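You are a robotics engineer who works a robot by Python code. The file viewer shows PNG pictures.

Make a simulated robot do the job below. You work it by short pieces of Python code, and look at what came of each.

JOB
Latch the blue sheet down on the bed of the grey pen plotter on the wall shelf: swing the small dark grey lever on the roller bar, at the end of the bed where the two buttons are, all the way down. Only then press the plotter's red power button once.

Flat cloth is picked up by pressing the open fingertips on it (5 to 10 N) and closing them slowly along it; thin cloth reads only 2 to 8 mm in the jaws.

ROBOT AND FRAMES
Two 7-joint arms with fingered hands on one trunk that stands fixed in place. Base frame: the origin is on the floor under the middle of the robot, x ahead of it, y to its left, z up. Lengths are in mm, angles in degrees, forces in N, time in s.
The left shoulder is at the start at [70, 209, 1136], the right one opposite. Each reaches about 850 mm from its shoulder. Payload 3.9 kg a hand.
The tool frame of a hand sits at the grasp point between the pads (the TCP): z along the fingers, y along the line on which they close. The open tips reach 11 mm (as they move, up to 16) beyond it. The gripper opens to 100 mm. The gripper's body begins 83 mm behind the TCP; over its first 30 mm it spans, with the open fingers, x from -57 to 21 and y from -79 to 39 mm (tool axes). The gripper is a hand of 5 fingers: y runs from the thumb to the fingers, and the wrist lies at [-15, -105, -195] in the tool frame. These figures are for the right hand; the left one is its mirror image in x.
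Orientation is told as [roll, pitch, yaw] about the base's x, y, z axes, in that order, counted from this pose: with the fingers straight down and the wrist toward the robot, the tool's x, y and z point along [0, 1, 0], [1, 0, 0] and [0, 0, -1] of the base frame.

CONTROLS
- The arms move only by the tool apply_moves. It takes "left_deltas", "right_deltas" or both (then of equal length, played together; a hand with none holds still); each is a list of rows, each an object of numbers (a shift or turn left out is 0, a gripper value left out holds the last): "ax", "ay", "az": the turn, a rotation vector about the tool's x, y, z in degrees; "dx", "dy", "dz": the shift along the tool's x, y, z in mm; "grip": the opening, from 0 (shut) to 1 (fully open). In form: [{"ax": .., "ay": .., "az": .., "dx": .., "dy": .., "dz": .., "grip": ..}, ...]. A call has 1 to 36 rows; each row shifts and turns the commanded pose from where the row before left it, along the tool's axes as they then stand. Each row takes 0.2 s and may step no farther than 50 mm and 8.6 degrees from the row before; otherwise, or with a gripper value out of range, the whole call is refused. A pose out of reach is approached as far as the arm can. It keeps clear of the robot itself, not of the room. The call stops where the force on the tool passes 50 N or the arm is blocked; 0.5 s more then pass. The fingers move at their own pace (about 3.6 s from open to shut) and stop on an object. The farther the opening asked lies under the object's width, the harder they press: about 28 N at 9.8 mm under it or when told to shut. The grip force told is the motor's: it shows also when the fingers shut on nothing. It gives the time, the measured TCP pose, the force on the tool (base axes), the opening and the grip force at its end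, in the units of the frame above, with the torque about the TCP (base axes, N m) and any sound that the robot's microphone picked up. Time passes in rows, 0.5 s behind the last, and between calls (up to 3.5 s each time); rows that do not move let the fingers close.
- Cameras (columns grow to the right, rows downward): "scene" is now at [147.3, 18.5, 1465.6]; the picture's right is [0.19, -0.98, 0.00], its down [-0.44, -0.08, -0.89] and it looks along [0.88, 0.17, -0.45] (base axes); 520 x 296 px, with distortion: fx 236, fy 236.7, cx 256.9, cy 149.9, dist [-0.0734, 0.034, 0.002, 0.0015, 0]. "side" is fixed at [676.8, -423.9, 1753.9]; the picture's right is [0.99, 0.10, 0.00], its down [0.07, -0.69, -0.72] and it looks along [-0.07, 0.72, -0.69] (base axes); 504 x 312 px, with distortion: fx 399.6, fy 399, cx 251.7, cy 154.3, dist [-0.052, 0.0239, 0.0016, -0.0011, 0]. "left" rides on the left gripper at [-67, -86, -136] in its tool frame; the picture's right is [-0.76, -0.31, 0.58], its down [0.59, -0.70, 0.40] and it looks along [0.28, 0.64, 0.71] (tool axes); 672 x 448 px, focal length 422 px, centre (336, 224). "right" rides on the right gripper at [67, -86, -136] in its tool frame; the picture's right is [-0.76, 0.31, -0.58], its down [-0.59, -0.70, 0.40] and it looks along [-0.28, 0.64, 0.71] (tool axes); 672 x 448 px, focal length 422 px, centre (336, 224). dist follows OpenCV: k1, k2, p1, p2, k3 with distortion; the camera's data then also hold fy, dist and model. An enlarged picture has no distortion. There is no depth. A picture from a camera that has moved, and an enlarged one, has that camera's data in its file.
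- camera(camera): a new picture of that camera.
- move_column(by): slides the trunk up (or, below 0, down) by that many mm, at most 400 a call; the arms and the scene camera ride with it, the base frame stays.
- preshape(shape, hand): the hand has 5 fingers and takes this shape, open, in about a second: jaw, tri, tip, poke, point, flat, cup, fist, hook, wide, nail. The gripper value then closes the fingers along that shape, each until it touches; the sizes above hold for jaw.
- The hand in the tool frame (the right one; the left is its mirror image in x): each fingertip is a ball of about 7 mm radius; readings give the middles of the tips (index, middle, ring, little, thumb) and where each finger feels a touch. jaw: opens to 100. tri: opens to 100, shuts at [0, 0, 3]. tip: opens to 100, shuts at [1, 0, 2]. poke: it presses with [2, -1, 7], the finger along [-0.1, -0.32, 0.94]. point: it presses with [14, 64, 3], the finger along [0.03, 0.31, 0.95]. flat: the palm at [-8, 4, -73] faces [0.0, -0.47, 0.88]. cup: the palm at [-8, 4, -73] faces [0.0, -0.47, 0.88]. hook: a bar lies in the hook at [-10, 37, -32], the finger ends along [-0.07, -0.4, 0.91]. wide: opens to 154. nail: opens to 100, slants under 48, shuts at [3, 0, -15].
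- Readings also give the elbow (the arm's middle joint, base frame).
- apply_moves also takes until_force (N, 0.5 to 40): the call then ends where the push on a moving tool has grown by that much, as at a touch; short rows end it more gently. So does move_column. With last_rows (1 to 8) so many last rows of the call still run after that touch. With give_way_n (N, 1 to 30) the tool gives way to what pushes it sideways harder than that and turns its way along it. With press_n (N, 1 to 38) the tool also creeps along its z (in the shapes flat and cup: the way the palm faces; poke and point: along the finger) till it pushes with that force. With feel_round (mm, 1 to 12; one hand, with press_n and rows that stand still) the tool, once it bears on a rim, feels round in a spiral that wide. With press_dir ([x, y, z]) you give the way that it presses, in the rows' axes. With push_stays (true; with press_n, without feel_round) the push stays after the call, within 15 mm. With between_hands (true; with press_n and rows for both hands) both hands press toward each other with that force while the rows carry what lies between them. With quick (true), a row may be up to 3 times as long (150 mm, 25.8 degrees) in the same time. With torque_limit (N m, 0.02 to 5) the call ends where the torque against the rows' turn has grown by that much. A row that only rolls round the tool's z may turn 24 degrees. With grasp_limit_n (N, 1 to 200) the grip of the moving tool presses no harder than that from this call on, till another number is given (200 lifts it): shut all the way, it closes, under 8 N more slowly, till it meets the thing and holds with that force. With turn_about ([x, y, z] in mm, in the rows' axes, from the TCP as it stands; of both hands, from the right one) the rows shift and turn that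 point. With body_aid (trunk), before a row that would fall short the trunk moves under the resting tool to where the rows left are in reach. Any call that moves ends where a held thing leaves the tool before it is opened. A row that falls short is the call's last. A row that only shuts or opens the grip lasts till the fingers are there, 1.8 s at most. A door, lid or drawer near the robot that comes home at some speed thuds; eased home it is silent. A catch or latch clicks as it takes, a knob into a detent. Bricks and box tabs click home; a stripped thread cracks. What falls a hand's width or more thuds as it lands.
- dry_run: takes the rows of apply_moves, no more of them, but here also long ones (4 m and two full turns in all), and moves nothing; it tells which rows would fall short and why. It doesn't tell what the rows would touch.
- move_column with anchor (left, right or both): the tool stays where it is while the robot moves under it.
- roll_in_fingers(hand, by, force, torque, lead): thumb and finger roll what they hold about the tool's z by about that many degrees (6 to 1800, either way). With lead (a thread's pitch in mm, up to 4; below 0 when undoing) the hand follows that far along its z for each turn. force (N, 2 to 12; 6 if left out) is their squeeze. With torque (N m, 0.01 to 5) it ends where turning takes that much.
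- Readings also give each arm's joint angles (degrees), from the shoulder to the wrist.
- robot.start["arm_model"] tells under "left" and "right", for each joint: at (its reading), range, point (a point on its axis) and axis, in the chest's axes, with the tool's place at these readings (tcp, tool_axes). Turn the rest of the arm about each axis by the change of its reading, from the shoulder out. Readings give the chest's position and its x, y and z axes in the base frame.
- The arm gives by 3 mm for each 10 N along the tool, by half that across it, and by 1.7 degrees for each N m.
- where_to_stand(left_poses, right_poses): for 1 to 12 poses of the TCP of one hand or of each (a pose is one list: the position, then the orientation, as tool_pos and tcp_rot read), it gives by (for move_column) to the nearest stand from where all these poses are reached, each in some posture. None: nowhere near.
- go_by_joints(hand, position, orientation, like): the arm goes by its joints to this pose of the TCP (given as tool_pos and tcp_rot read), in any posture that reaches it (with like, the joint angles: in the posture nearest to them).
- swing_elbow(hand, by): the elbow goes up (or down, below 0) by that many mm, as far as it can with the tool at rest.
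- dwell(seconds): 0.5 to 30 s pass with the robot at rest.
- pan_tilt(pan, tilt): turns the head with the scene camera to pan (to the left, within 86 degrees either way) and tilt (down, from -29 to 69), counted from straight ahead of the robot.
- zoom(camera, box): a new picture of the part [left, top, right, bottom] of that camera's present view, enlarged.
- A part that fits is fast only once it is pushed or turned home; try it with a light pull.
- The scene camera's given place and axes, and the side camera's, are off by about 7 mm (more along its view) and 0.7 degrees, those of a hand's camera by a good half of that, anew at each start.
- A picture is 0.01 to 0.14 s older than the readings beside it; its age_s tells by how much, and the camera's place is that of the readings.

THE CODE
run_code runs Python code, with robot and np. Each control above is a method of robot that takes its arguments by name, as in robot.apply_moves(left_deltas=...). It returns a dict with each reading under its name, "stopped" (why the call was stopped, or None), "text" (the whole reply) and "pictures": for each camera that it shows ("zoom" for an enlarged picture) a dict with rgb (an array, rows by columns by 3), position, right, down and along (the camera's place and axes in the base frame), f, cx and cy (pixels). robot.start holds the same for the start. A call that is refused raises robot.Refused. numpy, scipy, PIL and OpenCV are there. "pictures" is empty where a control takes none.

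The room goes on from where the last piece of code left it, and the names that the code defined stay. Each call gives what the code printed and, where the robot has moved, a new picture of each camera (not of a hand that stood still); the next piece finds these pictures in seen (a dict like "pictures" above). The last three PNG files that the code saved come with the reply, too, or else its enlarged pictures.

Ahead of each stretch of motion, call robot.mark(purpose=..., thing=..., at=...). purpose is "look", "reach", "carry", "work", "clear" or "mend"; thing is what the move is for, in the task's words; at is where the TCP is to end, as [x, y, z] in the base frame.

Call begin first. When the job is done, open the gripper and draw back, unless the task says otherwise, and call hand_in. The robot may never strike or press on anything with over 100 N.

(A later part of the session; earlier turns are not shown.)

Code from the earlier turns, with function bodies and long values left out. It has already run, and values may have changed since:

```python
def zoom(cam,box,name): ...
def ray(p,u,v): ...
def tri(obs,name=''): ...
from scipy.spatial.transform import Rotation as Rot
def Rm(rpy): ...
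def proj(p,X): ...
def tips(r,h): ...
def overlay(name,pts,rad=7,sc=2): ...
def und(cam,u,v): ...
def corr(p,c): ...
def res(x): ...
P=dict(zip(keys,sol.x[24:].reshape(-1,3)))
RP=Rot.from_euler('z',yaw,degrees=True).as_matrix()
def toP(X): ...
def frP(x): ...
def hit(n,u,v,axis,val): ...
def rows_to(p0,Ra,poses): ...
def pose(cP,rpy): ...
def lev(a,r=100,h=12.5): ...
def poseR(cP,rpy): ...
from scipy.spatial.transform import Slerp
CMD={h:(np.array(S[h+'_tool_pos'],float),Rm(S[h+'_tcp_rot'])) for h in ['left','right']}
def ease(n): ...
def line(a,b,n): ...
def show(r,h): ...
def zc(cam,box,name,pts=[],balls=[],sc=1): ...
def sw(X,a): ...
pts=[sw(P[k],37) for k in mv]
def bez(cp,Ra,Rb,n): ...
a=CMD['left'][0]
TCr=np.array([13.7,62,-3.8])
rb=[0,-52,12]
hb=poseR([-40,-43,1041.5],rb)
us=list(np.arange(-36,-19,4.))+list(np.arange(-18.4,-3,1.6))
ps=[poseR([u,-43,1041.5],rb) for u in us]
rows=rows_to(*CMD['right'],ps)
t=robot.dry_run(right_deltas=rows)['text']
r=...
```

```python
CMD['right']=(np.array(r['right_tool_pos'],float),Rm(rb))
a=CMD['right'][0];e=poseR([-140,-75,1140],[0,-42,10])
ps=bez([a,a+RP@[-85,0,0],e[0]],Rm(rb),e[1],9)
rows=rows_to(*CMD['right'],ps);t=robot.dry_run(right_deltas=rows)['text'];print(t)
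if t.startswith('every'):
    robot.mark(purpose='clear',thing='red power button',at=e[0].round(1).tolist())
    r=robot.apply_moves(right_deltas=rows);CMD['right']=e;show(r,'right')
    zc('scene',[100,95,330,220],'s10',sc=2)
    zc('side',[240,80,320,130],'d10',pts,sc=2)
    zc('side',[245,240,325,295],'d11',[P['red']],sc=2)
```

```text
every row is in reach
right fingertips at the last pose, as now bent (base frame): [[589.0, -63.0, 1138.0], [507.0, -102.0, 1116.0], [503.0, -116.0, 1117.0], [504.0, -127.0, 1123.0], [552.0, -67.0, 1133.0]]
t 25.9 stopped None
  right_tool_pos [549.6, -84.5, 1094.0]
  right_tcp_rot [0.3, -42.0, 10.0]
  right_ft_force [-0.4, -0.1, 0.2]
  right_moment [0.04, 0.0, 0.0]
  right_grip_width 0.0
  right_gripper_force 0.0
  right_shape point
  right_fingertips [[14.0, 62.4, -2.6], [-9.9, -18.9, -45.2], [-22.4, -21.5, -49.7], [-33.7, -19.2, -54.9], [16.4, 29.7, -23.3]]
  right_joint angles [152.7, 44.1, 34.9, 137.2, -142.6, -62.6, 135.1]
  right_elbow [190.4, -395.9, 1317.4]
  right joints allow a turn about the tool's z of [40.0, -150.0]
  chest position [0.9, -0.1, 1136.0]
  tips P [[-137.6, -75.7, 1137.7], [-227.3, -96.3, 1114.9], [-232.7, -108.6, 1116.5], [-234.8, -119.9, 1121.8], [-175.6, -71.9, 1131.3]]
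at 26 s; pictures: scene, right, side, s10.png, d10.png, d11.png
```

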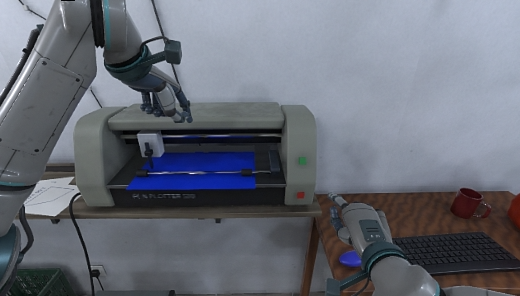

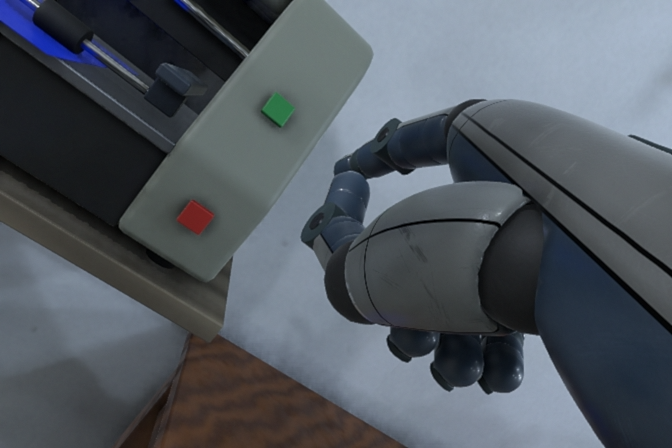

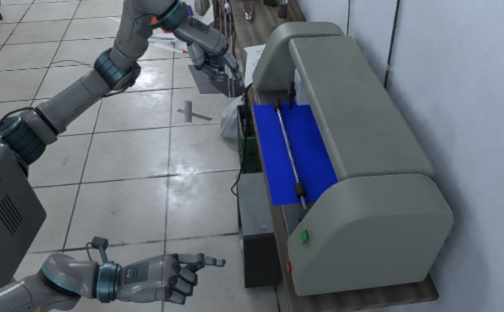

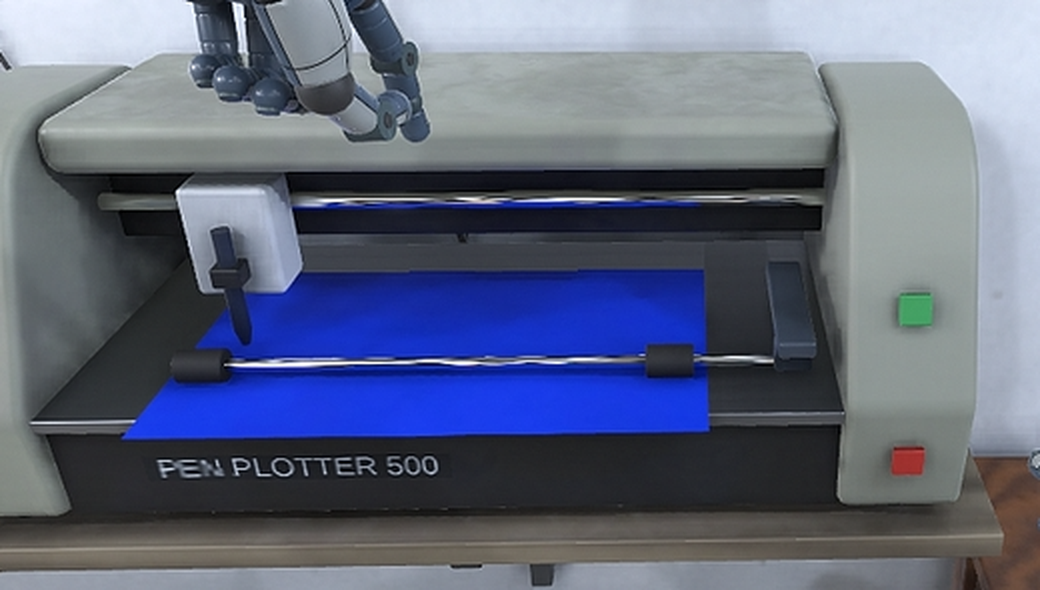

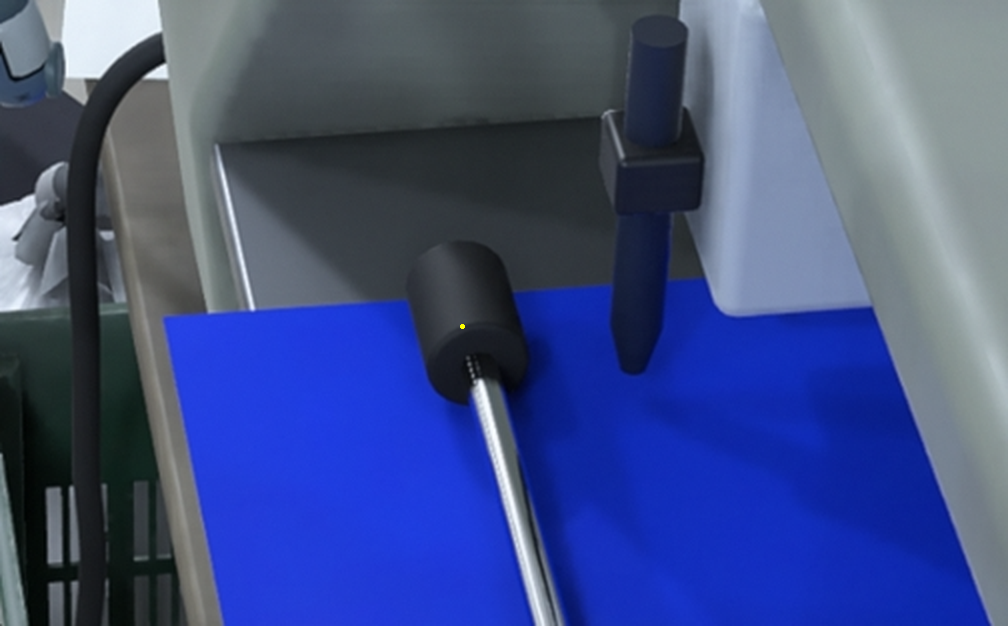

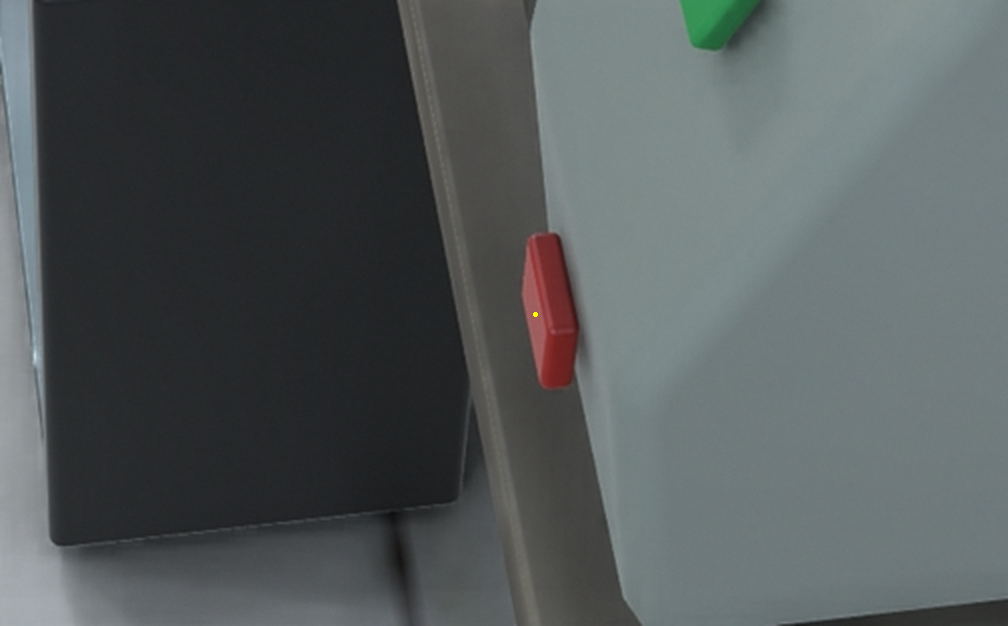

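```python
robot.mark(purpose='clear',thing='red power button',at=CMD['right'][0].round(1).tolist())
r=robot.preshape(shape='jaw',hand='right')
robot.mark(purpose='clear',thing='small dark grey lever on the roller bar',at=CMD['left'][0].round(1).tolist())
r=robot.preshape(shape='jaw',hand='left')
print(r['text'])
zc('scene',[100,95,330,220],'s12',sc=2)
```

```text
t: 27.7
left_tool_pos: [529.0, 259.1, 1288.6]
left_tcp_rot: [-0.1, 0.2, 4.4]
left_ft_force: [0.7, 0.1, 0.6]
left_moment: [0.02, 0.02, -0.03]
left_grip_width: 97.3
left_gripper_force: 0.0
left_shape: jaw
left_fingertips: [[-5.6, 54.7, -0.5], [11.1, 48.9, 5.2], [28.2, 49.2, 3.2], [42.9, 44.2, -15.9], [-1.1, -52.7, 3.3]]
left_joint angles: [108.7, 47.7, 126.7, 85.7, 12.4, 148.3, 153.5]
left_elbow: [264.8, 408.5, 1220.8]
right_tool_pos: [549.6, -84.6, 1094.2]
right_tcp_rot: [0.3, -42.0, 10.0]
right_ft_force: [0.3, -0.2, 0.0]
right_moment: [0.02, -0.02, -0.02]
right_grip_width: 99.4
right_gripper_force: 0.1
right_shape: jaw
right_fingertips: [[6.7, 55.4, 0.1], [-10.7, 56.9, 2.3], [-27.4, 58.1, -0.1], [-43.0, 53.1, -20.0], [-0.5, -58.6, 3.1]]
right_joint angles: [152.7, 44.1, 34.9, 137.2, -142.6, -62.6, 135.2]
right_elbow: [190.4, -395.9, 1317.4]
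trunk travel left (down, up): [-778.0, 62.0]
chest position: [0.8, -0.2, 1136.1]
chest axes: [[1.0, 0.0, 0.0], [0.0, 1.0, 0.0], [0.0, 0.0, 1.0]]
head pan, tilt: [10.8, 26.5]
at 28 s; pictures: scene, right, left, side, s12.png
```

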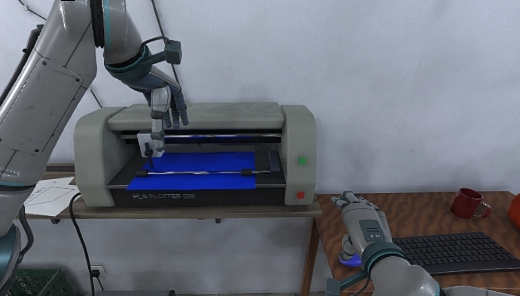

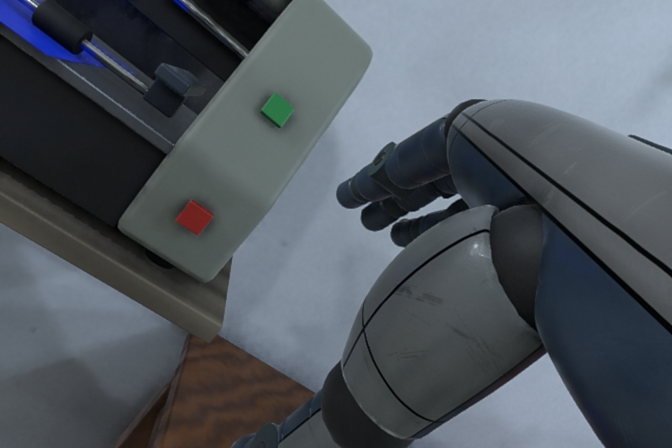

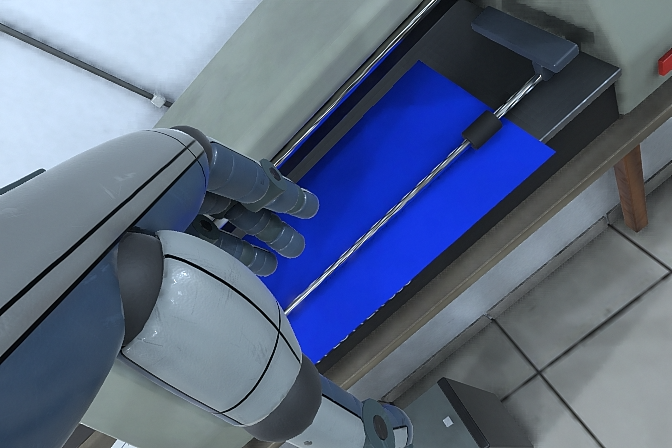

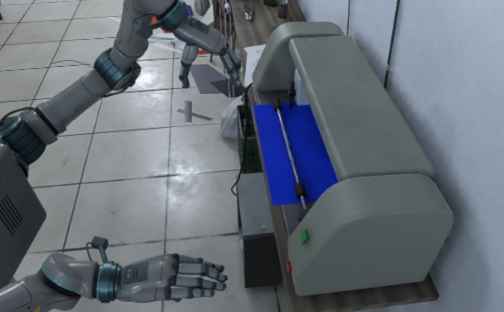

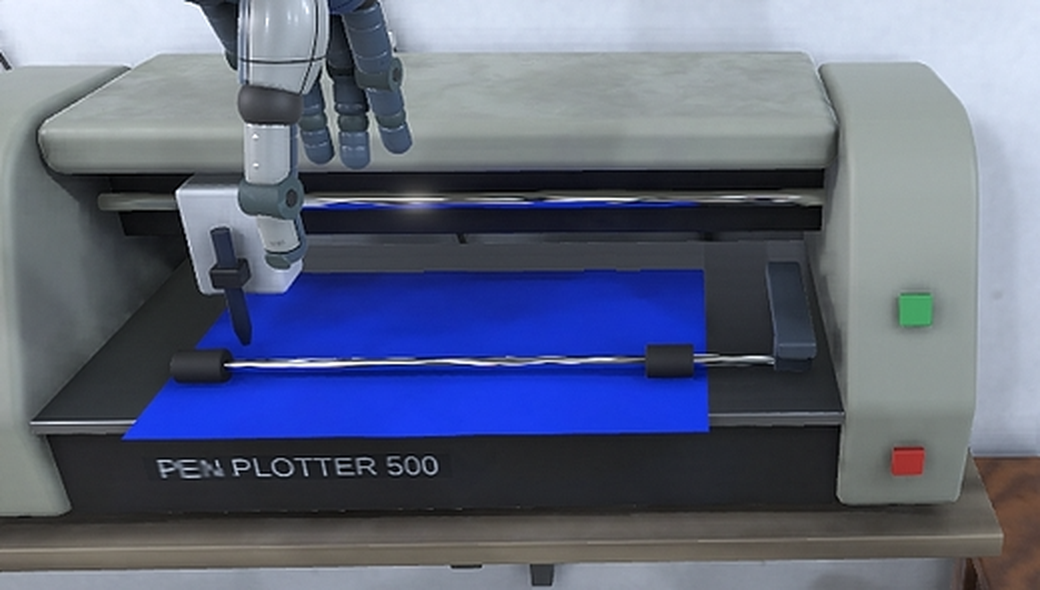

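Request:
hand_in()

```text
Handed in.
```

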